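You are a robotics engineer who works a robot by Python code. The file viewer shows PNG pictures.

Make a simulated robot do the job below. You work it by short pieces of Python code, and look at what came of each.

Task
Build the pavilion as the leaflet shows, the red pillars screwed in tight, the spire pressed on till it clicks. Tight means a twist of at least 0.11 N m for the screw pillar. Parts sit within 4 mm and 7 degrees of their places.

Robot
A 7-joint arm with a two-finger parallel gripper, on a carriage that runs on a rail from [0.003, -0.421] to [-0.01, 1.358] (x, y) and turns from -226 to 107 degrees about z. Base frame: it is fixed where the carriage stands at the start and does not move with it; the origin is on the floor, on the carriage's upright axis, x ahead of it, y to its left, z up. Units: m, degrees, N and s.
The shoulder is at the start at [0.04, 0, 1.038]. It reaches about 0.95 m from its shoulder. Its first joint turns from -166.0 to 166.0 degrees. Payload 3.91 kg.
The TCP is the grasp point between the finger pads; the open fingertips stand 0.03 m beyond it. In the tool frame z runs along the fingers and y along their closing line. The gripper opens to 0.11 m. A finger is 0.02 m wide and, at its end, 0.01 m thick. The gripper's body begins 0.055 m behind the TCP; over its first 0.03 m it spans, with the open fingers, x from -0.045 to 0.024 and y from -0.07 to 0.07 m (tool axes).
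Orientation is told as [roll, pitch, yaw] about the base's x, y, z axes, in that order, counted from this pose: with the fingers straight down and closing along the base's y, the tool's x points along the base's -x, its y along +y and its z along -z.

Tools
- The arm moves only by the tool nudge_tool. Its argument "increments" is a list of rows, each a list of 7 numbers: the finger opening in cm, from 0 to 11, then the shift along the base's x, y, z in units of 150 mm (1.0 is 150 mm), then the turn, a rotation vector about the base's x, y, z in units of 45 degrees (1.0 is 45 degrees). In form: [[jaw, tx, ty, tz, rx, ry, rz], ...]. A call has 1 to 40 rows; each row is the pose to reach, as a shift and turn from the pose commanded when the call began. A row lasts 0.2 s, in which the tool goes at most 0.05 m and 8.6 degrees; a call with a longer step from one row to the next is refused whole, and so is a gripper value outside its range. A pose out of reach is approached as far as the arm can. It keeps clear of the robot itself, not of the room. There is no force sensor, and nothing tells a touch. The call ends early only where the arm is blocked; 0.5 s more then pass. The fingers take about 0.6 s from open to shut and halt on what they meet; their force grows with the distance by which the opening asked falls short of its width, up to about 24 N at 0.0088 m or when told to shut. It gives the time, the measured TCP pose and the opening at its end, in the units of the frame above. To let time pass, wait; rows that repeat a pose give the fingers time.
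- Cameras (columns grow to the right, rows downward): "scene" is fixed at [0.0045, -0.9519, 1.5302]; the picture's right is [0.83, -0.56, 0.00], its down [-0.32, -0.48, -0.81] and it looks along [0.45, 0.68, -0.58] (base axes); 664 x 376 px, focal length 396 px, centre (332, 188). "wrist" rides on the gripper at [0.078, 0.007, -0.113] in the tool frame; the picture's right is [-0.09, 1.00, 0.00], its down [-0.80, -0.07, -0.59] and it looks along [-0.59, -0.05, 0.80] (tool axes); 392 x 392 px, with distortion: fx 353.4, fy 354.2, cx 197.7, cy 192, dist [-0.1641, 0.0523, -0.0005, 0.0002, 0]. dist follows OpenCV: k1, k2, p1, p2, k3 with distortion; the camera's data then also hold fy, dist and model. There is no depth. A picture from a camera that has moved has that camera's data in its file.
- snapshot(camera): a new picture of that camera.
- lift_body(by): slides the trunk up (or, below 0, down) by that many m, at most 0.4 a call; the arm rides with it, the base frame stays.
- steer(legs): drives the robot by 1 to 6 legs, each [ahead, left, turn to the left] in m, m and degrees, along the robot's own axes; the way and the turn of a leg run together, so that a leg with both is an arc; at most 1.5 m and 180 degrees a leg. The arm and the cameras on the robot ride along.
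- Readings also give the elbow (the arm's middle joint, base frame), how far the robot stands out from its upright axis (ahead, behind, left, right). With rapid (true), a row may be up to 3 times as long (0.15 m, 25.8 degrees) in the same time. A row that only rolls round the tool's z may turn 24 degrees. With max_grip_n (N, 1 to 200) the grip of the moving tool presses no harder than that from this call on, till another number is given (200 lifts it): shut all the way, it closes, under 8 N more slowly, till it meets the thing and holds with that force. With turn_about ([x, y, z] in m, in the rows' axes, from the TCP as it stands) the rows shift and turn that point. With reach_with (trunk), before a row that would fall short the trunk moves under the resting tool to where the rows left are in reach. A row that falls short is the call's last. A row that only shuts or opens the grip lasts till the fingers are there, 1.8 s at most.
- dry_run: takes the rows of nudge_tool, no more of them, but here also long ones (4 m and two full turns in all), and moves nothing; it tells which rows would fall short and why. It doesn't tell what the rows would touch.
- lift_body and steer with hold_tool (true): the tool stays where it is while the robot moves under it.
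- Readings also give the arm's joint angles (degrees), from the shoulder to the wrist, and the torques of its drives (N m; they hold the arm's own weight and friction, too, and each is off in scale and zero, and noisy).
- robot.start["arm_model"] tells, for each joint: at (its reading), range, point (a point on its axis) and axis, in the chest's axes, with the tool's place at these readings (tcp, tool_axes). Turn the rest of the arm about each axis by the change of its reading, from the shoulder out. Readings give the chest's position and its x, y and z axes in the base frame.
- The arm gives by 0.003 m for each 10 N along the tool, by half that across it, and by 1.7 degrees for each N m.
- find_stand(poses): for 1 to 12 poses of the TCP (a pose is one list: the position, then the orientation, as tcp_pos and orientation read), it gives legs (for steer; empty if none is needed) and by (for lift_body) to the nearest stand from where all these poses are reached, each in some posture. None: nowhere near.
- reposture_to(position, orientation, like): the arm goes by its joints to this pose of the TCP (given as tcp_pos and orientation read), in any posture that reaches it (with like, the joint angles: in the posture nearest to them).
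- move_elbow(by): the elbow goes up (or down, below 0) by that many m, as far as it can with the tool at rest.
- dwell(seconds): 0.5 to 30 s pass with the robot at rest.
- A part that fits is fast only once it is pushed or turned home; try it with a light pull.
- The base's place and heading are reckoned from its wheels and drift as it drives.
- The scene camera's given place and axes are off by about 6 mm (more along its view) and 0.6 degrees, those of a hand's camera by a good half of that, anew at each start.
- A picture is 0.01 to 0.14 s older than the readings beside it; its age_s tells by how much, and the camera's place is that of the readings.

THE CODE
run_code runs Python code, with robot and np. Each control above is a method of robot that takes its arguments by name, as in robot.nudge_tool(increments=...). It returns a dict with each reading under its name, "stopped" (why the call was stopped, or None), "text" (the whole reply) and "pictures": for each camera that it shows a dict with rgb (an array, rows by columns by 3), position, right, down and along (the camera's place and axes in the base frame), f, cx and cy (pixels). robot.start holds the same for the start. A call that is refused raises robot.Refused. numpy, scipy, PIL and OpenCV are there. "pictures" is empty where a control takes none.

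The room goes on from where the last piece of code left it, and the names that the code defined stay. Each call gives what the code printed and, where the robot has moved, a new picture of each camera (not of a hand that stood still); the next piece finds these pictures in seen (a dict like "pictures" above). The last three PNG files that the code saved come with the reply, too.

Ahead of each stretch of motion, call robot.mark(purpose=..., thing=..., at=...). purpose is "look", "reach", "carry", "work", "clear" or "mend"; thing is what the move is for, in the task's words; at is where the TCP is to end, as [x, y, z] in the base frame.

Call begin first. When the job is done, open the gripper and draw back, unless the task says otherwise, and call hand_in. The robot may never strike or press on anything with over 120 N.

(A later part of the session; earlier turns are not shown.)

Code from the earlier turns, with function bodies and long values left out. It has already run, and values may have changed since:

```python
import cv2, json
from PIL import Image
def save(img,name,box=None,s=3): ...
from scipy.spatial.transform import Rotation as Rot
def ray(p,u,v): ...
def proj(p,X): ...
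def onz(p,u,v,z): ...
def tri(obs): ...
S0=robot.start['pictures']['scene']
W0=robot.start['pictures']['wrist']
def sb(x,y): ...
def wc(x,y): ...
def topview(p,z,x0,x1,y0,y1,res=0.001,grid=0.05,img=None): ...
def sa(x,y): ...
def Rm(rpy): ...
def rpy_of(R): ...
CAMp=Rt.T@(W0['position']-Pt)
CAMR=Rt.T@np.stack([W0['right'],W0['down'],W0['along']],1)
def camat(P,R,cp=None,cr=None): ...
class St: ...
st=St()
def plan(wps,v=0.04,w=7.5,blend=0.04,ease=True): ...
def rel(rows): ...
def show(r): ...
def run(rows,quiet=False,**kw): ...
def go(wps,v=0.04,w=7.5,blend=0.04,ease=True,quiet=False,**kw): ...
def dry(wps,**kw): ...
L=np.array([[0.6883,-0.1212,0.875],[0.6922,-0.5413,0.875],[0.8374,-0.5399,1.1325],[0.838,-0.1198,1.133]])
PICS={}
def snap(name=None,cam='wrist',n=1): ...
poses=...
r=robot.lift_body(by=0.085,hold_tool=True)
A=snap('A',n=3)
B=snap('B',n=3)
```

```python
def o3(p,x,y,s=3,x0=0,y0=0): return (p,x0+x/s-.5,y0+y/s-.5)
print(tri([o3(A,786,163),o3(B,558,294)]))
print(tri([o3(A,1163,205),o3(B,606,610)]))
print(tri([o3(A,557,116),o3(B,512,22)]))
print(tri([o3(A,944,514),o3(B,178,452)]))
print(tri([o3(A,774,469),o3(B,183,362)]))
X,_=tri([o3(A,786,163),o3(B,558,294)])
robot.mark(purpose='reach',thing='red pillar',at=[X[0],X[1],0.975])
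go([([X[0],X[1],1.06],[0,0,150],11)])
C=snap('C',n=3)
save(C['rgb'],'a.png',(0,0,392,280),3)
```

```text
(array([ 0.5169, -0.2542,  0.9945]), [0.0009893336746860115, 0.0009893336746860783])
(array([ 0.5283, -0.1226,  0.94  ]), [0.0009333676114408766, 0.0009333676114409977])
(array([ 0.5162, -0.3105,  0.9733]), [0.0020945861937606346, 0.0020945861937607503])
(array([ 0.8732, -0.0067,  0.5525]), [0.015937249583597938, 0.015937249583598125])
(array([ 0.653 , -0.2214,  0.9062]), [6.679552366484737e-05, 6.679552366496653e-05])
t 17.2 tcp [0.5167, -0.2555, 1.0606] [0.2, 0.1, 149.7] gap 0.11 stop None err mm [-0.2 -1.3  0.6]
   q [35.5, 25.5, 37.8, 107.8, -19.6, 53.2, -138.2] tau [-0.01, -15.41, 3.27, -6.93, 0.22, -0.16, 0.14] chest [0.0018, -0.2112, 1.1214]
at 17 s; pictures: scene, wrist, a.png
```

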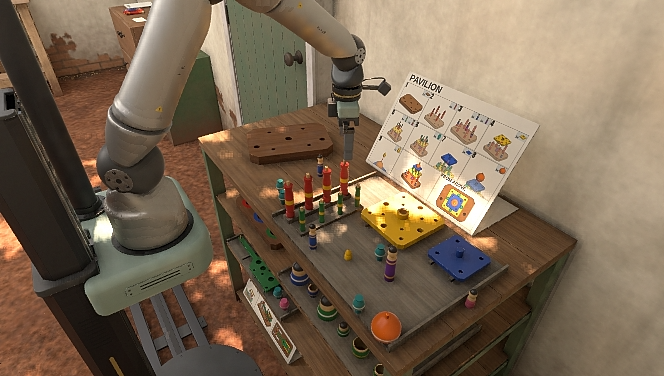

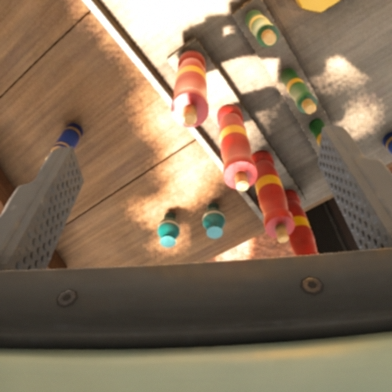

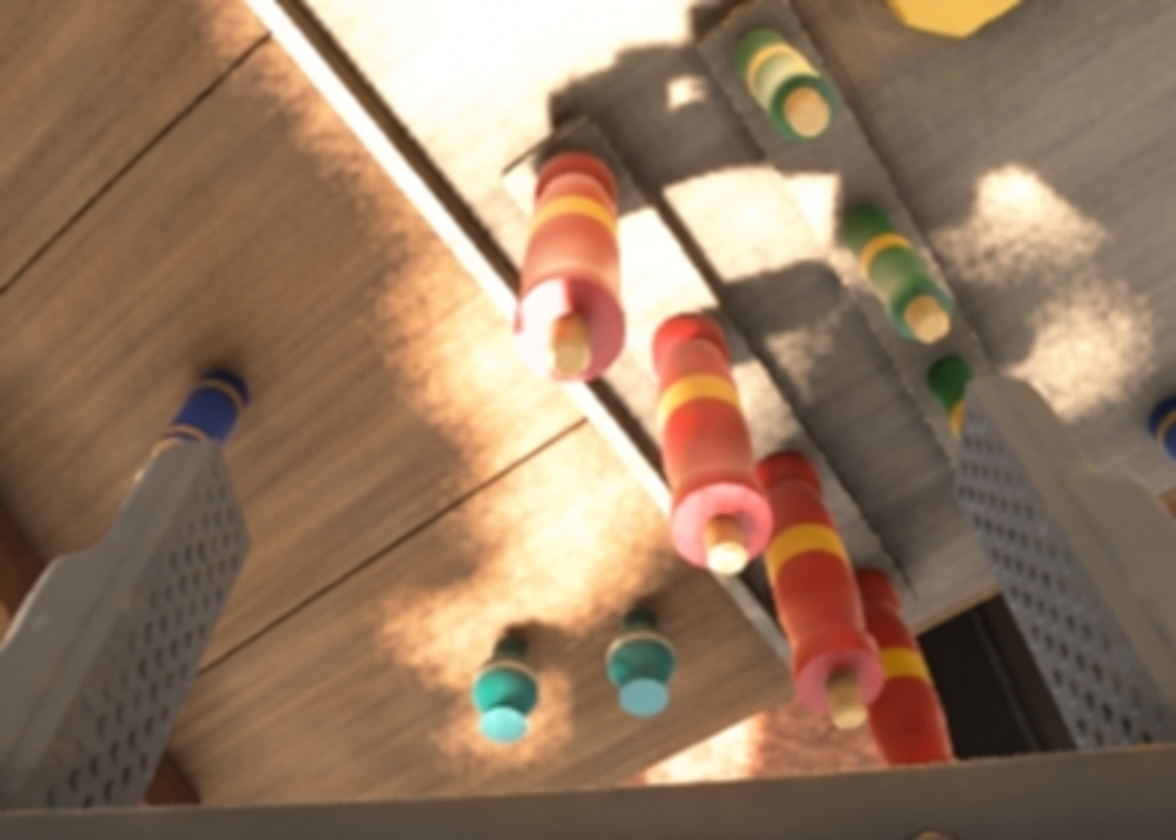

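```python
from scipy.ndimage import map_coordinates, gaussian_filter
from scipy.optimize import least_squares
def samp(img,uv):
    return np.stack([map_coordinates(img[...,k],[uv[...,1],uv[...,0]],order=3,mode='nearest',prefilter=True) for k in range(3)],-1)
def fitcirc(p,X,r,win=0.0025,arc=(0,360),it=3,fixr=False,pol=0,n=48,tol=0.0004):
    """fit a level circle at height X[2]; returns centre, radius, rms, inlier share"""
    img=p['rgb'].astype(float);X=np.array(X,float)
    th=np.radians(np.linspace(arc[0],arc[1],n,endpoint=False));D=np.stack([np.cos(th),np.sin(th),0*th],-1)
    for k in range(it):
        w=win if k==0 else win*0.6
        s=np.linspace(-w,w,41)
        Pn=X+D[:,None,:]*(r+s)[None,:,None]
        uv=proj(p,Pn.reshape(-1,3)).reshape(n,41,2)
        I=samp(img,uv)
        G=np.gradient(gaussian_filter(I,(0.7,1,0),mode='nearest'),axis=1)
        g=np.linalg.norm(G,axis=2) if pol==0 else np.maximum(pol*G.sum(2),0)
        j=np.argmax(g[:,2:-2],1)+2;ok=(j>2)&(j<38)
        a,b,c=g[np.arange(n),j-1],g[np.arange(n),j],g[np.arange(n),j+1]
        off=np.clip(0.5*(a-c)/(a-2*b+c-1e-9),-1,1)
        E=(X+D*(r+s[j]+off*(s[1]-s[0]))[:,None])[ok]
        if len(E)<6: return X,r,9,0
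        f=lambda q:np.linalg.norm(E[:,:2]-q[:2],axis=1)-(r if fixr else q[2])
        q=least_squares(f,[X[0],X[1],r],loss='cauchy',f_scale=tol*0.6,x_scale=1e-3).x
        res=f(q);X[:2]=q[:2]
        if not fixr: r=q[2]
    inl=np.abs(res)<tol
    return X,r,float(np.sqrt(np.mean(res[inl]**2))) if inl.any() else 9,inl.sum()/n
def circpts(X,r,n=40):
    th=np.linspace(0,2*np.pi,n);return np.array(X)+r*np.stack([np.cos(th),np.sin(th),0*th],-1)
def tile(p,X,curves=(),half=20,s=7,label='',gamma=1):
    u,v=proj(p,X)[0]
    M=np.array([[s,0,-(u-half)*s],[0,s,-(v-half)*s]],float)
    im=cv2.warpAffine(p['rgb'],M,(2*half*s,2*half*s),flags=cv2.INTER_CUBIC)
    if gamma!=1: im=(255*(im/255.)**gamma).astype(np.uint8)
    for c in curves:
        q=(proj(p,c)-[u-half,v-half])*s
        for a in q: cv2.circle(im,(int(round(a[0])),int(round(a[1]))),1,(0,255,0),-1)
    cv2.putText(im,label,(3,14),0,0.5,(255,0,255),1)
    return im
def montage(ts,name,cols=4):
    h,w=ts[0].shape[:2];rows=(len(ts)+cols-1)//cols;cols=min(cols,len(ts))
    M=np.zeros((rows*h,cols*w,3),np.uint8)
    for i,t in enumerate(ts): M[i//cols*h:i//cols*h+h,i%cols*w:i%cols*w+w]=t
    Image.fromarray(M).save(name)
PICS['S0']=S0;PICS['W0']=W0
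OBS={}   # (view, landmark) -> (u,v,sigma)
ts=[]
def meas(view,name,px,z,r,sig=0.3,s=3,cam=None,**kw):
    p=PICS[view] if cam is None else cam
    X=onz(p,px[0]/s-.5,px[1]/s-.5,z) if len(px)==2 else np.array(px,float)
    X,r,rms,sh=fitcirc(p,X,r,**kw)
    u,v=proj(p,X)[0];OBS[(view,name)]=(u,v,sig)
    print(view,name,X,'r %.4f rms %.2f share %.2f'%(r,rms*1000,sh))
    ts.append(tile(p,X,[circpts(X,r)],label=view+' '+name,half=25,s=5))
    return X,r
meas('A','R4',(786,163),0.995,0.011);meas('B','R4',(558,294),0.995,0.011);meas('C','R4',(570,329),0.995,0.011)
meas('B','R3',(789,256),0.995,0.011);meas('C','R3',(721,526),0.995,0.011)
meas('B','R2',(1023,221),0.995,0.011);meas('C','R2',(840,685),0.995,0.011)
meas('C','R4p',(571,355),1.007,0.004,win=0.0012)
meas('B','R3p',(797,271),1.007,0.004,win=0.0012);meas('C','R3p',(727,558),1.007,0.004,win=0.0012)
meas('B','R2p',(1041,239),1.007,0.004,win=0.0012);meas('C','R2p',(848,712),1.007,0.004,win=0.0012)
meas('A','G4p',(557,116),0.966,0.004,win=0.0012);meas('C','G4p',(808,118),0.966,0.004,win=0.0012)
meas('C','G3p',(930,325),0.966,0.004,win=0.0012)
meas('B','T1',(1043,364),0.918,0.0075,win=0.0015);meas('C','T1',(644,697),0.918,0.0075,win=0.0015);meas('C','T2',(504,723),0.918,0.0075,win=0.0015)
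montage(ts,'a.png',5)
```

```text
A R4 [ 0.5165 -0.2545  0.995 ] r 0.0107 rms 0.15 share 0.90
B R4 [ 0.518 -0.253  0.995] r 0.0106 rms 0.11 share 1.00
C R4 [ 0.5199 -0.2515  0.995 ] r 0.0101 rms 0.17 share 0.85
B R3 [ 0.4658 -0.2533  0.995 ] r 0.0104 rms 0.13 share 0.96
C R3 [ 0.4679 -0.2516  0.995 ] r 0.0103 rms 0.11 share 0.83
B R2 [ 0.4133 -0.2537  0.995 ] r 0.0104 rms 0.17 share 0.77
C R2 [ 0.416  -0.2519  0.995 ] r 0.0103 rms 0.15 share 0.77
C R4p [ 0.5199 -0.2523  1.007 ] r 0.0033 rms 0.15 share 0.81
B R3p [ 0.4658 -0.2539  1.007 ] r 0.0037 rms 0.16 share 0.90
C R3p [ 0.4687 -0.2519  1.007 ] r 0.0039 rms 0.13 share 1.00
B R2p [ 0.4135 -0.2539  1.007 ] r 0.0038 rms 0.10 share 0.90
C R2p [ 0.417  -0.2523  1.007 ] r 0.0039 rms 0.14 share 0.88
A G4p [ 0.5167 -0.3117  0.966 ] r 0.0038 rms 0.09 share 1.00
C G4p [ 0.5197 -0.3069  0.966 ] r 0.0038 rms 0.09 share 0.83
C G3p [ 0.4678 -0.3072  0.966 ] r 0.0039 rms 0.09 share 0.69
B T1 [ 0.3779 -0.1774  0.918 ] r 0.0081 rms 0.15 share 0.90
C T1 [ 0.3773 -0.1761  0.918 ] r 0.0081 rms 0.08 share 1.00
C T2 [ 0.3944 -0.131   0.918 ] r 0.0079 rms 0.14 share 0.94
at 17 s; pictures: a.png
```

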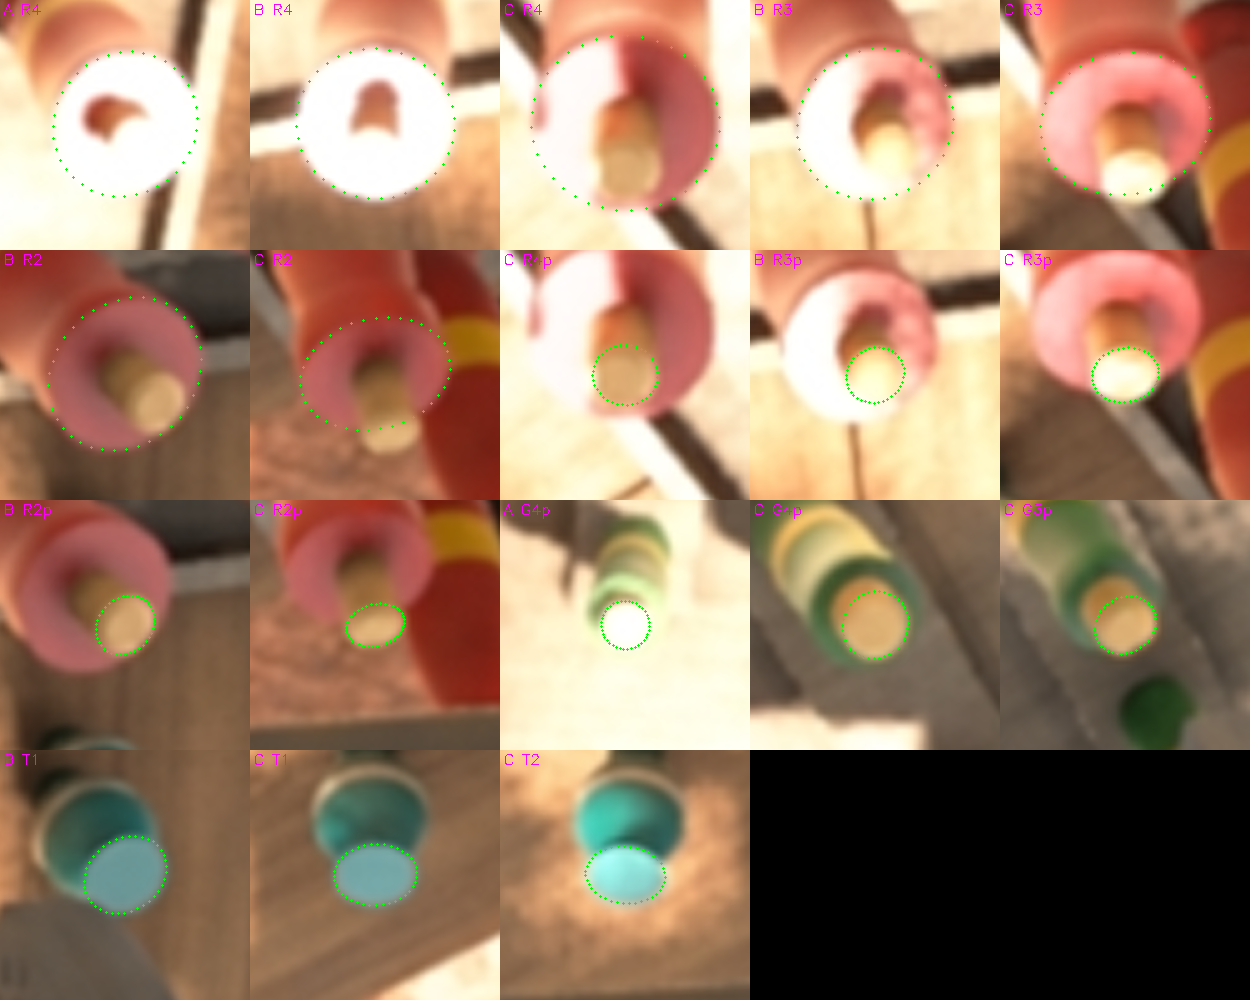

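```python
toolcam=camat([0,0,0],np.eye(3))
tips=np.array([[0.01,-0.055,0.03],[-0.01,-0.055,0.03],[0.01,0.055,0.03],[-0.01,0.055,0.03]])
print((proj(toolcam,tips)+.5)*3)
ts=[]
for v in ['W0','leaf2','A','C']:
    c=dict(toolcam);c['rgb']=PICS[v]['rgb']
    ts.append(tile(c,tips[:2].mean(0),[tips],half=30,s=5));ts.append(tile(c,tips[2:].mean(0),[tips],half=30,s=5))
montage(ts,'a.png',4)
# leaflet features: rectify both pictures on the leaflet plane and match patches
e1=(L[1]-L[0])/np.linalg.norm(L[1]-L[0]);e2=(L[3]-L[0]);e2-=e1*(e2@e1);e2/=np.linalg.norm(e2)
def rect(p,O,e1,e2,n1,n2,res):
    a,b=np.meshgrid(np.arange(n1)*res,np.arange(n2)*res)
    P=O+a[...,None]*e1+b[...,None]*e2
    uv=proj(p,P.reshape(-1,3)).reshape(n2,n1,2).astype(np.float32)
    return cv2.remap(p['rgb'],uv[...,0],uv[...,1],cv2.INTER_CUBIC),uv
Ol=L[0]+e2*0.30-e1*0.01
ra,uva=rect(A,Ol,e1,-e2,880,640,0.0005);rl,uvl=rect(PICS['leaf2'],Ol,e1,-e2,880,640,0.0005)
Image.fromarray(np.vstack([ra[250:],rl[250:]])).save('b.png')
```

```text
[[229.2818 409.1789]
 [263.0295 518.2287]
 [958.1993 350.7569]
 [945.4104 467.142 ]]
at 17 s; pictures: a.png, b.png
```

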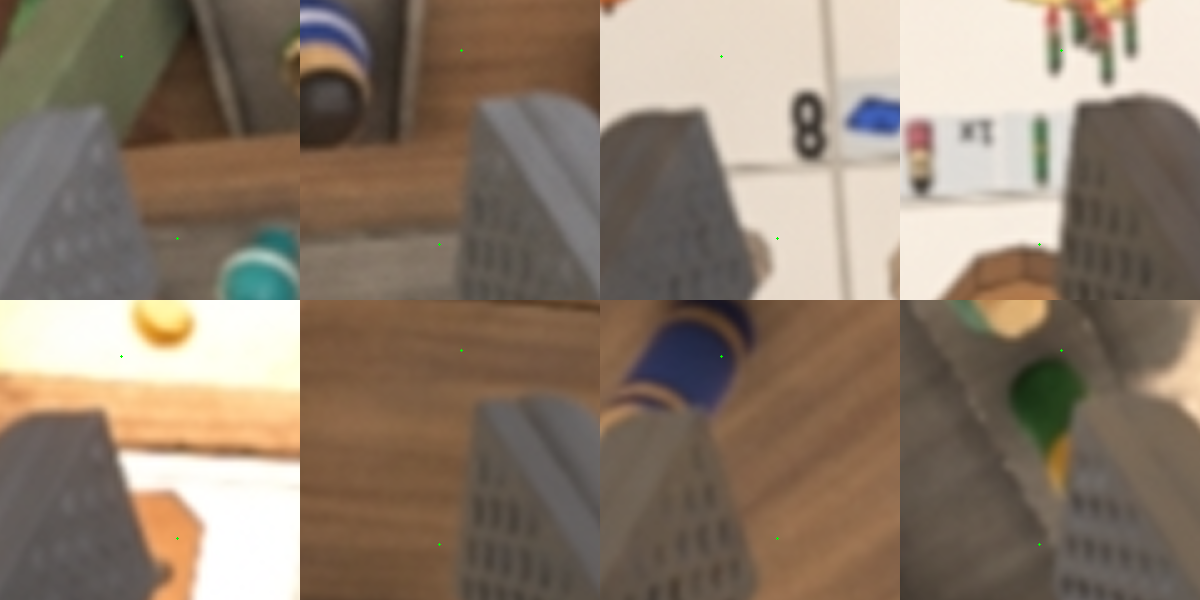

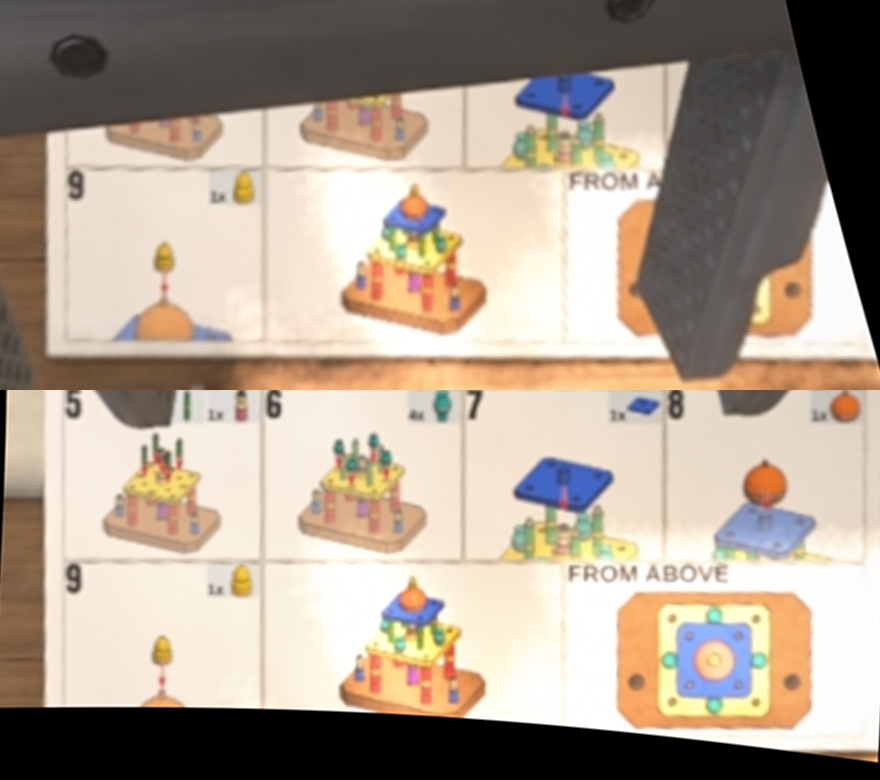

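```python
def match(ra,uva,rb,uvb,pt,h=18,sr=14):
    x,y=pt;ga=cv2.cvtColor(ra,cv2.COLOR_RGB2GRAY).astype(np.float32);gb=cv2.cvtColor(rb,cv2.COLOR_RGB2GRAY).astype(np.float32)
    T=ga[y-h:y+h+1,x-h:x+h+1];S=gb[y-h-sr:y+h+sr+1,x-h-sr:x+h+sr+1]
    m=cv2.matchTemplate(S,T,cv2.TM_CCOEFF_NORMED);j,i=np.unravel_index(m.argmax(),m.shape)
    if min(i,j)<1 or max(i,j)>2*sr-1: return None
    di=0.5*(m[j,i-1]-m[j,i+1])/(m[j,i-1]-2*m[j,i]+m[j,i+1]);dj=0.5*(m[j-1,i]-m[j+1,i])/(m[j-1,i]-2*m[j,i]+m[j+1,i])
    xb,yb=x+i-sr+di,y+j-sr+dj
    return uva[y,x],np.array([map_coordinates(uvb[...,k],[[yb],[xb]],order=1)[0] for k in range(2)]),m.max()
rs,uvs=rect(S0,Ol,e1,-e2,880,640,0.0005)
for k,pt in enumerate([(76,435),(165,508),(243,437),(414,455),(365,535),(455,555),(590,432),(565,345),(150,392),(370,392)]):
    m=match(ra,uva,rl,uvl,pt)
    if m and m[2]>0.85:
        OBS[('A','L%d'%k)]=(*m[0],0.3);OBS[('leaf2','L%d'%k)]=(*m[1],0.3)
        m2=match(ra,uva,rs,uvs,pt,h=24)
        if m2 and m2[2]>0.75: OBS[('S0','L%d'%k)]=(*m2[1],0.6)
        print(k,m[2],m2 and m2[2])
def put(view,name,o,sig): OBS[(view,name)]=(o[1],o[2],sig)
put('A','BH2',o3(A,1163,205),1.0);put('B','BH2',o3(B,606,609),0.7);put('S0','BH2',sb(359,209),0.7)
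put('A','tray',o3(A,774,469),1.0);put('B','tray',o3(B,183,362),1.0)
for n,q in [('R1p',(232,305)),('R2p',(309,276)),('R3p',(386,247)),('R4p',(458,219)),('G4p',(511,319)),('G3p',(441,348)),('T1',(208,344)),('T2',(200,303))]: put('S0',n,sb(*q),0.7)
put('W0','R1p',wc(1022,664),1.0)
for n,a,b in [('BH1',(329,487),(738,605)),('PH',(650,580),(397,793)),('T3',(517,767),(305,571)),('T4',(603,566),(514,745)),('G1p',(287,411),(868,626))]:
    put('S0',n,sb(*a),0.7);put('W0',n,wc(*b),0.8)
TIPOBS=np.array([[218,441],[250,545],[969,383],[955,490]])/3-.5
def campose(p): return np.array(p['position']),np.stack([p['right'],p['down'],p['along']],1)
def orth(M):
    U,_,V=np.linalg.svd(M);return U@V
CAMR=orth(CAMR)
def toolpose(p):
    c,M=campose(p);R=orth(M)@CAMR.T;return c-R@CAMp,R
CAL=dict(he=np.zeros(6),sc=np.zeros(6),views={},lm={})
def mkcam(p,c,M):
    q=dict(p);q['position']=c;q['right'],q['down'],q['along']=M[:,0],M[:,1],M[:,2];return q
def rv(x): return Rot.from_rotvec(x).as_matrix()
def cal(p,he=None,sc=None,dv=None):
    he=CAL['he'] if he is None else he;sc=CAL['sc'] if sc is None else sc
    if 'dist' not in p:
        c,M=campose(p);return mkcam(p,c+sc[:3],rv(sc[3:])@orth(M))
    if '_tp' not in p: p['_tp']=toolpose(p)
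    P,R=p['_tp']
    if dv is not None: P=P+dv[:3];R=rv(dv[3:])@R
    return mkcam(p,P+R@(CAMp+he[:3]),R@rv(he[3:])@CAMR)
def toolc(img=None,he=None):
    he=CAL['he'] if he is None else he
    c=camat([0,0,0],np.eye(3),CAMp+he[:3],rv(he[3:])@CAMR)
    if img is not None: c['rgb']=img['rgb']
    return c
EXTRA=[]
def BA(verbose=True,sp=0.0003,sr=0.06):
    from scipy.sparse import lil_matrix
    names=sorted({n for v,n in OBS if sum(1 for vv,nn in OBS if nn==n)>1})
    views=sorted({v for v,n in OBS if n in names and 'dist' in PICS[v]})
    X0=[CAL['lm'][n] if n in CAL['lm'] else tri([(cal(PICS[v]),*OBS[(v,nn)][:2]) for v,nn in OBS if nn==n])[0] for n in names]
    x0=np.r_[CAL['he'],CAL['sc'],0.026,0.01,np.concatenate([CAL['views'].get(v,np.zeros(6)) for v in views]),np.ravel(X0)]
    nv=len(views);byv={}
    for (v,n),o in OBS.items():
        if n in names: byv.setdefault(v,[]).append((names.index(n),)+tuple(o))
    byv={v:np.array(a) for v,a in byv.items()}
    def f(x,det=False):
        he,sc=x[:6],x[6:12];D=x[14:14+6*nv].reshape(nv,6);X=x[14+6*nv:].reshape(-1,3);out=[];dd={}
        for v,a in byv.items():
            c=cal(PICS[v],he,sc,D[views.index(v)] if v in views else None)
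            e=proj(c,X[a[:,0].astype(int)])-a[:,1:3];dd[v]=[(names[int(i)],np.round(k,1)) for i,k in zip(a[:,0],e)]
            e=e/a[:,3:4];nn=np.linalg.norm(e,axis=1,keepdims=True)+1e-9
            out.append((e*np.sqrt(np.log1p((nn/2)**2))*2/nn).ravel())
        tp=np.array([[x[13],-0.055,x[12]],[-x[13],-0.055,x[12]],[x[13],0.055,x[12]],[-x[13],0.055,x[12]]])
        e=proj(toolc(None,he),tp)-TIPOBS;dd['tips']=e;out.append(e.ravel()/1.2)
        out+= [he[:3]/0.003,he[3:]/np.radians(0.35),sc[:3]/0.007,sc[3:]/np.radians(0.6),[(x[12]-0.028)/0.003,(x[13]-0.01)/0.0007]]
        for v,d in zip(views,D): out+=[d[:3]/(np.array([0.001,0.003,0.0005]) if v=='W0' else sp),d[3:]/np.radians(sr)]
        lm=dict(zip(names,X))
        for g in EXTRA: out.append(np.ravel(g(lm)))
        return dd if det else np.concatenate(out)
    s=least_squares(f,x0,x_scale=1e-3,method='lm');x=s.x
    cov=np.linalg.inv(s.jac.T@s.jac);sd=np.sqrt(np.diag(cov))
    CAL['he'],CAL['sc']=x[:6],x[6:12];CAL['views']=dict(zip(views,x[14:14+6*nv].reshape(nv,6)));CAL['lm']=dict(zip(names,x[14+6*nv:].reshape(-1,3)));CAL['tipz']=x[12]
    CAL['sd']=dict(zip(names,sd[14+6*nv:].reshape(-1,3)));CAL['res']=f(x,True)
    print('chi2',2*s.cost,'dof',len(s.fun)-len(x))
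    print('he mm',x[:3]*1e3,'+-',sd[:3]*1e3,'deg',np.degrees(x[3:6]),'+-',np.degrees(sd[3:6]));print('sc',x[6:9]*1e3,np.degrees(x[9:12]),'tip',x[12:14])
    if verbose:
        for n in names:
            if n[0]!='L': print(n,CAL['lm'][n],np.round(CAL['sd'][n]*1e3,1))
        for v in views: print(v,np.round(CAL['views'][v][:3]*1e3,2),np.round(np.degrees(CAL['views'][v][3:]),3))
    for v,a in CAL['res'].items():
        if v!='tips':
            b=[(n,e) for n,e in a if np.linalg.norm(e)>1.0]
            if b: print('  big',v,b)
    print('tips',CAL['res']['tips'].round(1).tolist())
EXTRA=[lambda lm:[(lm['R4'][2]-lm['R3'][2])/2e-4,(lm['R3'][2]-lm['R2'][2])/2e-4,(lm['R4p'][2]-lm['R3p'][2])/2e-4,(lm['R3p'][2]-lm['R2p'][2])/2e-4,(lm['R1p'][2]-lm['R2p'][2])/2e-4,(lm['G4p'][2]-lm['G3p'][2])/2e-4,(lm['G4p'][2]-lm['G1p'][2])/2e-4,(lm['T1'][2]-lm['T2'][2])/2e-4,(lm['T3'][2]-lm['T4'][2])/2e-4]]
BA()
```

```text
0 0.99096686 None
1 0.991213 0.21626773
2 0.9754016 None
3 0.99121684 None
4 0.9790796 None
5 0.96831316 None
6 0.93374455 0.5307138
7 0.9868223 0.45055556
8 0.9925617 0.6375853
9 0.97728336 None
chi2 45.35983177834994 dof 57
he mm [ 1.3633 -0.1283  3.7071] +- [0.5925 0.5351 1.2683] deg [-0.3619  0.1216 -0.035 ] +- [0.1211 0.1704 0.1613]
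sc [-5.0125 -1.1126 -1.0488] [-0.3715  0.097  -0.5331] tip [0.0278 0.0094]
BH1 [ 0.3433 -0.3695  0.9343] [2.5 2.4 3.7]
BH2 [ 0.5277 -0.1151  0.925 ] [1.1 2.9 4.6]
G1p [ 0.3498 -0.3127  0.9486] [1.6 2.  2.1]
G3p [ 0.4617 -0.3101  0.9486] [0.6 0.4 2.1]
G4p [ 0.5171 -0.3098  0.9486] [0.3 0.3 2.1]
PH [ 0.4298 -0.5419  0.9548] [2.8 1.9 3.5]
R1p [ 0.3427 -0.2568  0.991 ] [2.2 2.3 1.8]
R2 [ 0.4068 -0.251   0.9794] [0.7 0.5 1.9]
R2p [ 0.4066 -0.2508  0.991 ] [0.7 0.5 1.8]
R3 [ 0.4622 -0.2507  0.9794] [0.5 0.4 1.8]
R3p [ 0.4621 -0.2507  0.991 ] [0.5 0.4 1.8]
R4 [ 0.5172 -0.2505  0.9794] [0.3 0.3 1.8]
R4p [ 0.517  -0.2509  0.991 ] [0.4 0.4 1.8]
T1 [ 0.371  -0.1739  0.9041] [1.2 0.9 2.7]
T2 [ 0.3889 -0.1275  0.9041] [1.2 1.2 2.7]
T3 [ 0.3238 -0.5709  0.9098] [2.2 2.  3.5]
T4 [ 0.4475 -0.4874  0.9098] [2.8 2.  3.5]
tray [ 0.6644 -0.2131  0.8751] [ 6.9  4.3 13.5]
A [-0.04  0.33 -0.1 ] [0.023 0.02  0.021]
B [-0.41 -0.07  0.14] [-0.007  0.031  0.024]
C [ 0.3  -0.16 -0.18] [ 0.001 -0.028 -0.012]
W0 [1.14 0.07 0.22] [ 0.004 -0.031 -0.003]
leaf2 [ 0.06 -0.1   0.06] [ 0.003 -0.012 -0.032]
  big A [('tray', array([-0.3, -1. ]))]
  big S0 [('R1p', array([-1.8,  1.5])), ('R2p', array([ 0.7, -0.8]))]
tips [[-0.6, 0.7], [-0.1, 0.5], [-2.1, -0.2], [-1.8, 0.9]]
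at 17 s; pictures: none, as the robot has not moved
```

```python
def side(p,XY,z0,z1,hw=0.03,res=0.00025,label='',gamma=1):
    XY=np.array(XY[:2]);d=XY-p['position'][:2];d/=np.linalg.norm(d);e=np.array([d[1],-d[0],0])
    n1=int(2*hw/res);n2=int(round((z1-z0)/res))
    im,_=rect(p,np.r_[XY,z1]-e*hw,e,np.array([0,0,-1.]),n1,n2,res);im=im.copy()
    if gamma!=1: im=(255*(im/255.)**gamma).astype(np.uint8)
    for z in np.arange(np.ceil(z0*100)/100,z1,0.01):
        r=int((z1-z)/res);cv2.line(im,(0,r),(10,r),(0,255,0),1);cv2.putText(im,'%.2f'%z,(12,r+4),0,0.35,(0,255,0),1)
        for k in (-0.01,0,0.01): cv2.circle(im,(int((hw+k)/res),r),1,(0,255,0),-1)
    cv2.putText(im,label,(n1-70,14),0,0.5,(255,0,255),1)
    return im
S0=snapS=PICS['S0'];cS=cal(S0);lm=CAL['lm']
montage([side(cS,lm[n],0.84,1.01,label=n) for n in ['R3','R2','G3p','BH1','PH','T3']]+[side(cal(C),lm['R3'],0.84,1.01),side(cal(C),lm['R4'],0.84,1.01),side(cal(B),lm['R2'],0.84,1.01),side(cal(B),lm['BH2'],0.84,1.01),side(cal(C),lm['T1'],0.84,1.01),side(cal(C),lm['G3p'],0.84,1.01)],'a.png',6)
```

```text
at 17 s; pictures: a.png
```

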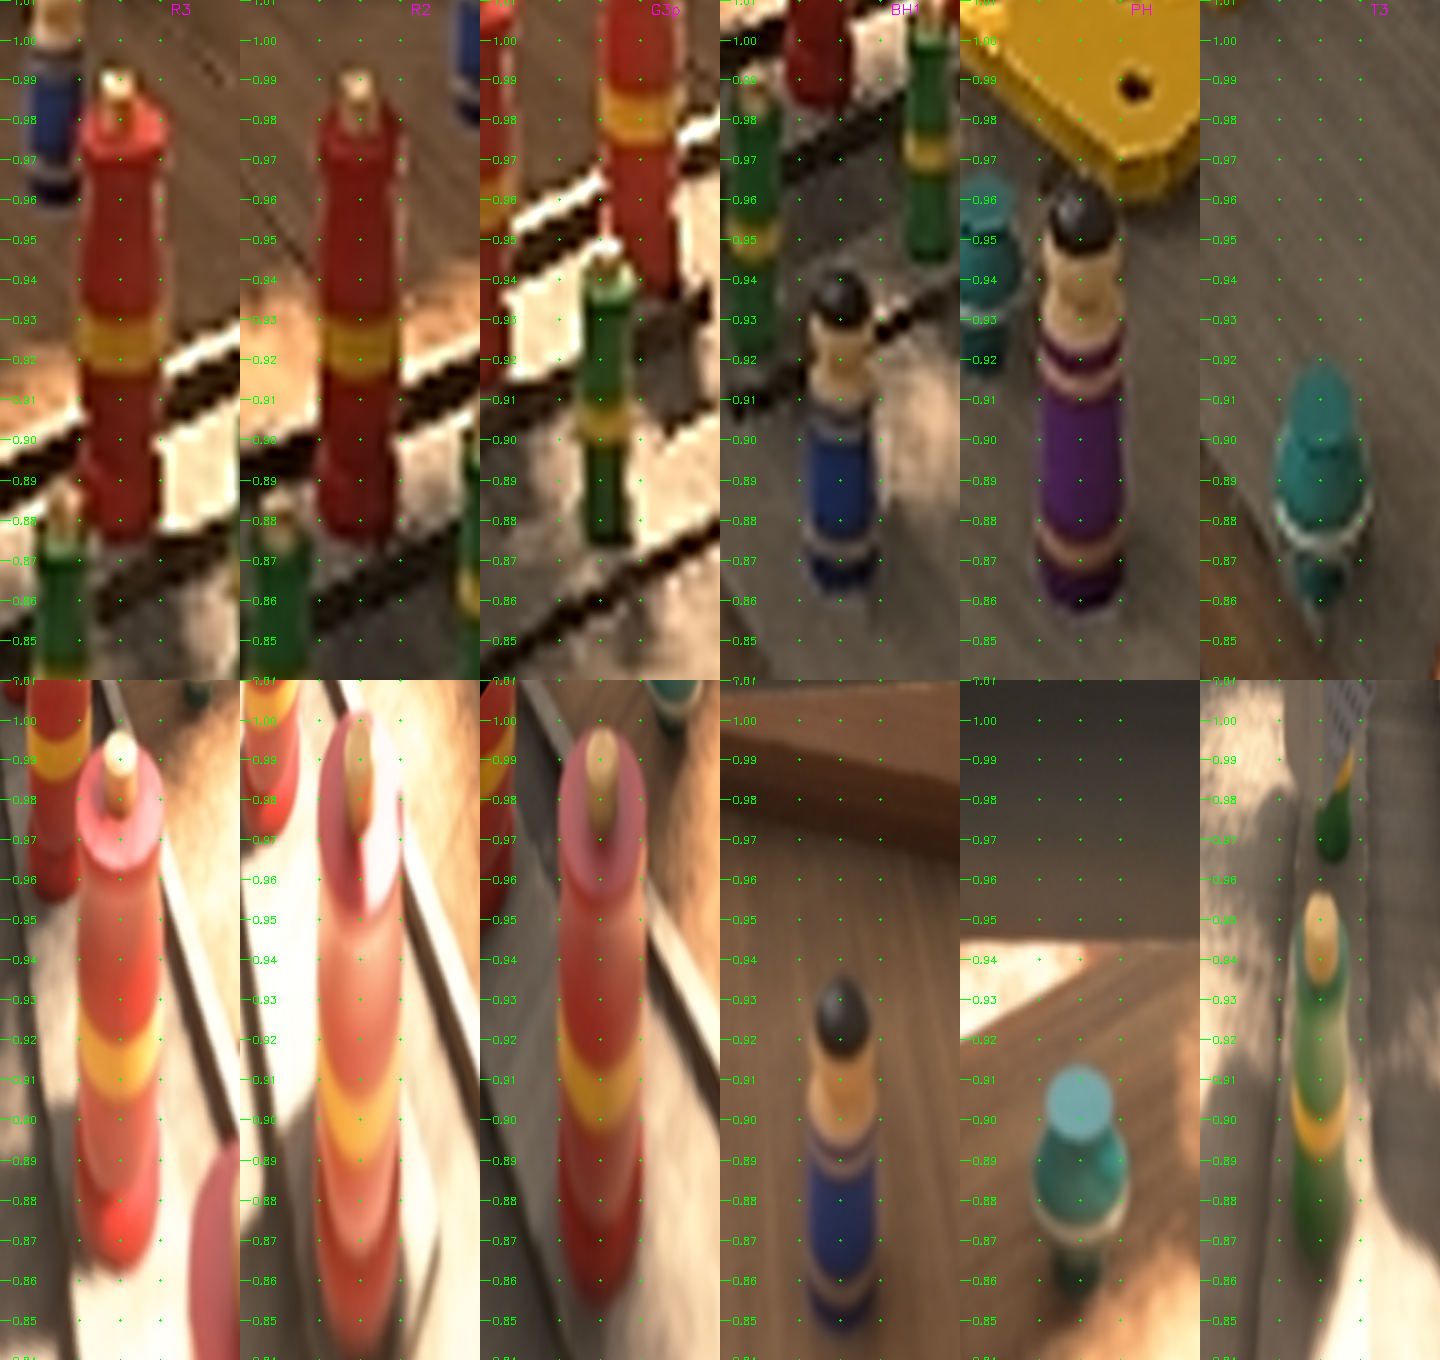

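```python
for q in [(106,166),(173,176),(157,109),(233,134),(316,159),(291,94),(368,135)]:
    print(q,onz(cS,*sb(*q)[1:],0.886))
T=np.array([0.5171,-0.2506,0.960])
robot.mark(purpose='reach',thing='red pillar',at=list(T))
go([(T+[0,0.0005,0.06],None,5),(T+[0,0.0005,0],None,4.5)],v=0.03)
D=snap('D',n=2)
c=cal(D);montage([tile(c,lm['R4'],[circpts(lm['R4'],0.011),circpts(lm['R4p'],0.004)],half=100,s=4)],'a.png')
```

```text
(106, 166) [0.4293 0.1135 0.886 ]
(173, 176) [0.4669 0.0687 0.886 ]
(157, 109) [0.5086 0.1789 0.886 ]
(233, 134) [0.5411 0.103  0.886 ]
(316, 159) [0.5767 0.0278 0.886 ]
(291, 94) [0.6187 0.1383 0.886 ]
(368, 135) [0.6341 0.038  0.886 ]
t 18.9 tcp [0.5186, -0.2498, 0.9593] [-0.1, 0.1, 149.7] gap 0.0456 stop None err mm [ 1.5  0.3 -0.7]
   q [30.1, 35.1, 31.9, 111.6, -27.6, 40.8, -131.2] tau [-0.53, -17.86, 3.46, -5.78, 0.1, 0.02, 0.13] chest [0.0019, -0.2113, 1.1214]
at 19 s; pictures: scene, wrist, a.png
```

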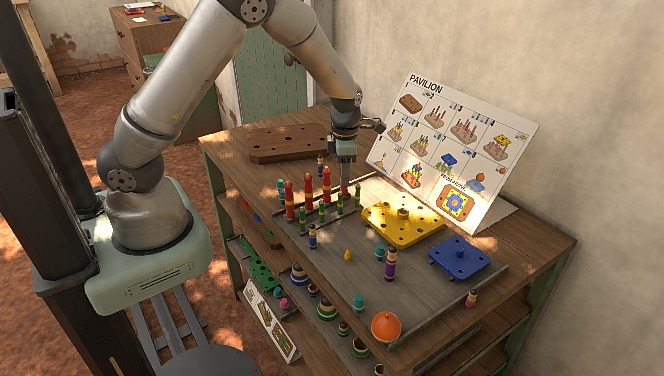

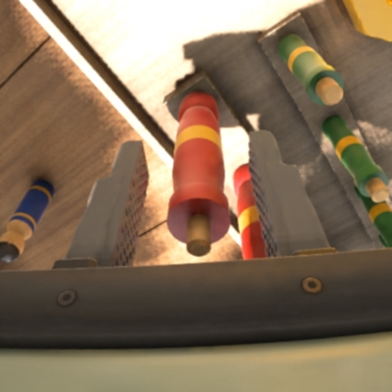

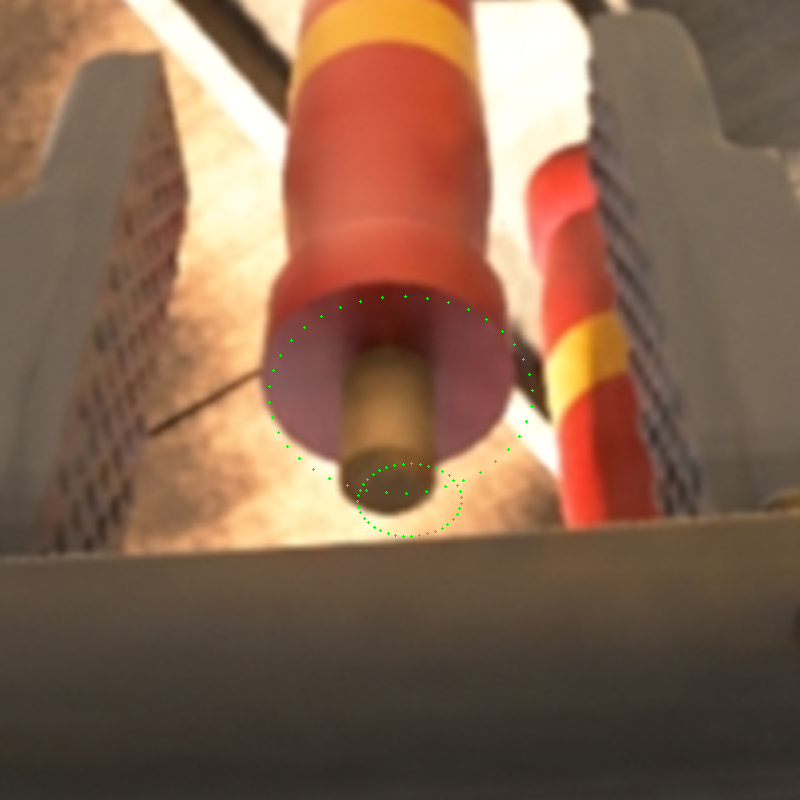

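```python
ts=[]
cD=cal(D)
meas('D','R4',(197.6*3+1.5,218*3+1.5),0.9785,0.0105,cam=cD,win=0.002)
meas('D','R4p',(199*3+1.5,246*3+1.5),0.990,0.0038,cam=cD,win=0.001)
meas('D','G4p',(331*3,94*3),0.948,0.004,cam=cD,win=0.0012)
meas('D','G3p',(380*3,193*3),0.948,0.004,cam=cD,win=0.0012)
montage(ts,'a.png',5)
del OBS[('S0','R1p')]
BA()
lm=CAL['lm']
```

```text
D R4 [ 0.5193 -0.2512  0.9785] r 0.0113 rms 0.19 share 0.50
D R4p [ 0.5189 -0.2503  0.99  ] r 0.0038 rms 0.08 share 0.98
D G4p [ 0.5185 -0.3091  0.948 ] r 0.0041 rms 0.15 share 0.79
D G3p [ 0.4628 -0.3095  0.948 ] r 0.0042 rms 0.20 share 0.81
Traceback (most recent call last):
  File "code16", line 10, in <module>
    BA()
    ~~^^
  File "code13", line 74, in BA
    s=least_squares(f,x0,x_scale=1e-3,method='lm');x=s.x
  File "code13", line 72, in f
    for g in EXTRA: out.append(np.ravel(g(lm)))
                                        ~^^^^
  File "code13", line 89, in <lambda>
    EXTRA=[lambda lm:[(lm['R4'][2]-lm['R3'][2])/2e-4,(lm['R3'][2]-lm['R2'][2])/2e-4,(lm['R4p'][2]-lm['R3p'][2])/2e-4,(lm['R3p'][2]-lm['R2p'][2])/2e-4,(lm['R1p'][2]-lm['R2p'][2])/2e-4,(lm['G4p'][2]-lm['G3p'][2])/2e-4,(lm['G4p'][2]-lm['G1p'][2])/2e-4,(lm['T1'][2]-lm['T2'][2])/2e-4,(lm['T3'][2]-lm['T4'][2])/2e-4]]
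                                                                                                                                                       ~~^^^^^^^
KeyError: 'R1p'
at 19 s; pictures: a.png
```

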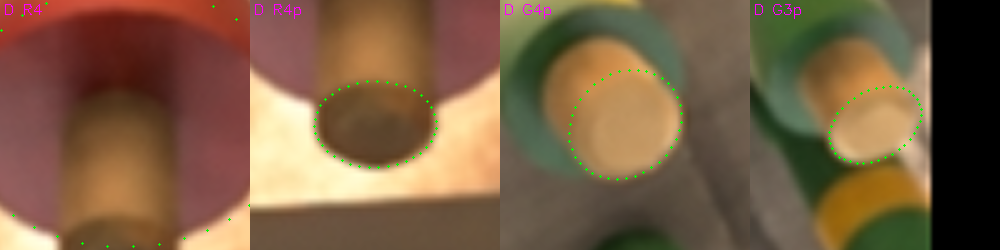

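```python
ts=[]
X,r=meas('D','R4',(0.5189,-0.2503,0.9785),0.9785,0.0106,cam=cD,win=0.0008)
montage([tile(cD,X,[circpts(X,r)],half=45,s=6)],'a.png')
def same(ns,k=2,s=2e-4): return lambda lm:[(lm[a][k]-lm[b][k])/s for a,b in zip([n for n in ns if n in lm],[n for n in ns if n in lm][1:])]
EXTRA=[same(['R4','R3','R2','R1']),same(['R4p','R3p','R2p','R1p']),same(['G4p','G3p','G2p','G1p']),same(['T1','T2']),same(['T3','T4'])]
BA();lm=CAL['lm']
P,R=D['_tp'];print(P,rpy_of(R),R.T@(lm['R4']-P))
```

```text
D R4 [ 0.5189 -0.2503  0.9785] r 0.0106 rms 0.10 share 0.94
chi2 56.085433967239474 dof 63
he mm [1.0363 0.4533 3.4415] +- [0.5117 0.4666 1.2605] deg [-0.228   0.3049 -0.0164] +- [0.1082 0.1283 0.1593]
sc [-4.532  -2.1483 -0.2924] [-0.4153  0.2227 -0.4968] tip [0.0279 0.0094]
BH1 [ 0.343  -0.3693  0.9322] [2.6 2.5 3.6]
BH2 [ 0.5279 -0.1137  0.9221] [1.1 2.8 4.2]
G1p [ 0.3494 -0.3123  0.9467] [1.5 2.1 1.5]
G3p [ 0.4613 -0.3102  0.9467] [0.5 0.3 1.5]
G4p [ 0.5172 -0.3098  0.9466] [0.3 0.3 1.5]
PH [ 0.4298 -0.5421  0.953 ] [2.9 2.  3.3]
R2 [ 0.4059 -0.2506  0.9773] [0.5 0.4 1.4]
R2p [ 0.4057 -0.2505  0.989 ] [0.5 0.5 1.4]
R3 [ 0.4617 -0.2503  0.9773] [0.4 0.3 1.4]
R3p [ 0.4615 -0.2503  0.989 ] [0.4 0.4 1.4]
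R4 [ 0.5173 -0.2501  0.9772] [0.3 0.3 1.4]
R4p [ 0.5173 -0.2501  0.9889] [0.4 0.3 1.4]
T1 [ 0.3701 -0.173   0.9011] [0.9 0.8 2. ]
T2 [ 0.3882 -0.126   0.9011] [1. 1. 2.]
T3 [ 0.3234 -0.5714  0.9081] [2.3 2.  3.3]
T4 [ 0.4471 -0.4877  0.908 ] [2.9 2.1 3.3]
tray [ 0.667  -0.212   0.8696] [ 6.9  4.2 13.2]
A [ 0.04  0.41 -0.09] [0.038 0.005 0.021]
B [-0.52 -0.05  0.14] [0.004 0.043 0.011]
C [ 0.69  0.02 -0.31] [-0.005 -0.036 -0.017]
D [-0.32 -0.27  0.14] [ 0.01  -0.023  0.009]
W0 [0.77 0.55 0.13] [ 0.    -0.023  0.003]
leaf2 [ 0.06 -0.1   0.07] [-0.002 -0.013 -0.027]
  big C [('R4p', array([-1. , -0.3]))]
tips [[-0.8, 0.7], [-0.3, 0.4], [-2.7, -0.0], [-2.3, 1.1]]
[ 0.5177 -0.2487  0.9585] [ -0.0838   0.0456 149.5863] [ 0.0003  0.0014 -0.0187]
at 19 s; pictures: a.png
```

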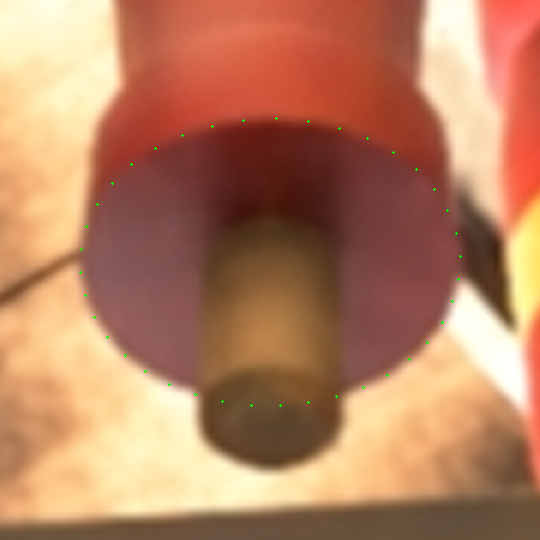

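```python
for v in ['leaf','leaf2','A','B','C','D']:
    p=PICS[v];c,M=campose(p);R=Rm(p['ori'])
    print(v,R.T@(c-p['tcp'])*1e3,np.degrees(Rot.from_matrix(R.T@orth(M)@CAMR.T).as_rotvec()),(p['tcp']-p['cmdP'])*1e3,(toolpose(p)[0]-p['cmdP'])*1e3)
for i in range(3):
    q=robot.snapshot(camera='wrist')['pictures']['wrist'];print(q['position'],q['along'],q['age_s'])
print(seen['wrist']['position'],seen['wrist']['along'])
```

```text
leaf [  78.0197    6.8564 -112.9035] [-0.0531  0.0898  0.0302] [-0.4  1.3 -0.3] [-0.4366  1.2543 -0.0059]
leaf2 [  79.1985    6.8808 -111.85  ] [ 0.0511 -0.0188  0.006 ] [0.7 1.7 0. ] [ 0.2793  1.4883 -0.9588]
A [  79.0877    4.9436 -112.6709] [0.008  0.0564 0.1799] [0.9 1.7 0.2] [ 0.3973 -0.7032  0.3004]
B [  76.6471    6.5957 -111.1002] [0.1292 0.0518 0.0726] [ 0.1 -0.6 -0.5] [ 0.9526  0.8781 -1.9625]
C [  76.2848    5.733  -112.3477] [-0.0033  0.1013  0.0103] [-0.2257 -1.2923  0.6   ] [-1.1787  0.6974  0.3015]
D [  77.0909    6.5273 -111.6772] [-0.0163 -0.0542  0.1138] [ 1.5  0.3 -0.7] [ 0.6497  1.4466 -1.452 ]
[ 0.5816 -0.2944  1.0711] [-0.4837  0.345  -0.8044] 0.024
[ 0.5816 -0.2944  1.0711] [-0.4837  0.345  -0.8044] 0.024
[ 0.5816 -0.2944  1.0711] [-0.4837  0.345  -0.8044] 0.024
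[ 0.5816 -0.2944  1.0711] [-0.4837  0.345  -0.8044]
at 19 s; pictures: none, as the robot has not moved
```

```python
CAMp=np.array([0.0779,0.0067,-0.1127]);CAMR=rv(np.radians([0.02,0.035,0.06]))@CAMR
def toolpose(p):
    c,M=campose(p);R1=orth(M)@CAMR.T;P1=c-R1@CAMp
    if 'tcp' not in p: return P1,R1
    R=orth(R1*0.55+Rm(p['ori'])*0.45)
    return (P1+p['tcp']+p['cmdP'])/3,R
for p in PICS.values(): p.pop('_tp',None)
PICS['leaf2']['cmdP']=np.array([0.5702,-0.334,1.165])
BA(sp=0.0005);lm=CAL['lm']
def tpose(v):
    P,R=PICS[v]['_tp'];d=CAL['views'].get(v,np.zeros(6));return P+d[:3],rv(d[3:])@R
def vc(v): return cal(PICS[v],dv=CAL['views'].get(v))
P,R=tpose('D');print(P,R.T@(lm['R4']-P))
for v in 'ABCD': print(v,(tpose(v)[0]-PICS[v]['cmdP'])*1e3,(tpose(v)[0]-PICS[v]['tcp'])*1e3)
```

```text
chi2 25.197846738356795 dof 63
he mm [1.4889 0.5718 2.1303] +- [0.5467 0.5009 1.418 ] deg [-0.1293  0.1292  0.0322] +- [0.1179 0.148  0.1695]
sc [-4.1034 -2.3018 -0.0087] [-0.3402  0.1608 -0.486 ] tip [0.0259 0.0094]
BH1 [ 0.3431 -0.3699  0.935 ] [2.6 2.5 3.7]
BH2 [ 0.5283 -0.1146  0.9256] [1.1 2.7 4.2]
G1p [ 0.3497 -0.3129  0.949 ] [1.6 2.1 1.8]
G3p [ 0.4618 -0.3103  0.949 ] [0.6 0.4 1.7]
G4p [ 0.5177 -0.31    0.949 ] [0.4 0.4 1.7]
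PH [ 0.4296 -0.5426  0.956 ] [2.9 2.  3.4]
R2 [ 0.406  -0.2507  0.9793] [0.6 0.5 1.6]
R2p [ 0.4057 -0.2505  0.9909] [0.6 0.5 1.6]
R3 [ 0.4619 -0.2504  0.9793] [0.5 0.4 1.6]
R3p [ 0.4617 -0.2504  0.9909] [0.5 0.4 1.6]
R4 [ 0.5176 -0.2503  0.9793] [0.3 0.4 1.6]
R4p [ 0.5175 -0.2504  0.9909] [0.4 0.4 1.6]
T1 [ 0.3705 -0.173   0.9039] [1.  0.9 2.3]
T2 [ 0.3885 -0.1259  0.9039] [1.1 1.1 2.3]
T3 [ 0.3234 -0.5717  0.9111] [2.3 2.  3.4]
T4 [ 0.4471 -0.4882  0.9111] [2.9 2.1 3.4]
tray [ 0.6669 -0.2126  0.8737] [ 6.6  4.  12.7]
A [-0.17  0.12 -0.12] [-0.006  0.004  0.005]
B [-0.32 -0.18  0.13] [ 0.002  0.009 -0.001]
C [ 0.5  -0.01  0.06] [-0.012 -0.003  0.003]
D [-0.17 -0.02 -0.11] [ 0.009 -0.015  0.001]
W0 [0.67 0.79 0.12] [ 0.001 -0.019  0.003]
leaf2 [ 0.01  0.09 -0.07] [ 0.015  0.004 -0.008]
tips [[0.2, 0.5], [0.7, 0.2], [-1.1, -0.4], [-0.7, 0.7]]
[ 0.5177 -0.2497  0.9591] [ 0.0003  0.0005 -0.0202]
A [ 0.1341  0.5585 -0.0066] [-0.7659 -1.1415 -0.2066]
B [-0.1091 -0.1896 -0.7435] [-0.2091  0.4104 -0.2435]
C [ 0.0664 -0.3772  0.3075] [ 0.2921  0.9151 -0.2925]
D [ 0.5747  0.3908 -0.8807] [-0.9253  0.0908 -0.1807]
at 19 s; pictures: none, as the robot has not moved
```

```python
def grip(jaw=0,**kw):
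    return run([np.r_[st.P,st.rpy,jaw]],**kw)
grip(0)
E=snap('E',n=2)
robot.mark(purpose='carry',thing='red pillar',at=[0.619,0.138,0.975])
P0=st.P.copy()
go([(P0+[0,0,0.105],None,None),([0.59,0.04,1.075],[0,0,175],None)],blend=0.06)
F=snap('F',n=3)
print(st.last['text'])
save(F['rgb'],'a.png',(0,0,392,280),3)
```

```text
t 19.5 tcp [0.5185, -0.2499, 0.9594] [-0.1, 0.1, 149.7] gap 0.0209 stop None err mm [ 1.4  0.2 -0.6]
   q [30.1, 35.1, 31.9, 111.6, -27.6, 40.8, -131.2] tau [-0.1, -17.11, 3.85, -6.04, 0.17, -0.13, 0.06] chest [0.0019, -0.2113, 1.1214]
t 22.3 tcp [0.5899, 0.0408, 1.0753] [-0.1, 0.3, 174.9] gap 0.0209 stop None err mm [-0.1  0.8  0.3]
   q [0.4, 43.6, 41.7, 78.0, -29.6, 69.0, -131.2] tau [0.62, -21.63, 4.8, -7.03, 0.02, -0.11, 0.13] chest [0.0018, -0.2111, 1.1214]
time: 22.3
tcp_pos: [0.5899, 0.0408, 1.0753]
orientation: [-0.1, 0.3, 174.9]
finger_gap: 0.0209
joint angles: [0.4, 43.6, 41.7, 78.0, -29.6, 69.0, -131.2]
joint torques: [0.62, -21.63, 4.8, -7.03, 0.02, -0.11, 0.13]
elbow: [0.325, -0.187, 1.377]
joints allow a turn about the tool's z of: [350.0, -50.0]
trunk travel left (down, up): [-0.567, 0.023]
robot x, y, heading: [0.0022, -0.2129, -0.1]
stands out: [0.691, 0.209, 1.78, 0.422]
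chest position: [0.0018, -0.2111, 1.1214]
chest axes: [[1.0, 0.0, 0.0001], [0.0, 1.0, -0.0001], [-0.0001, 0.0001, 1.0]]
at 22 s; pictures: scene, wrist, a.png
```

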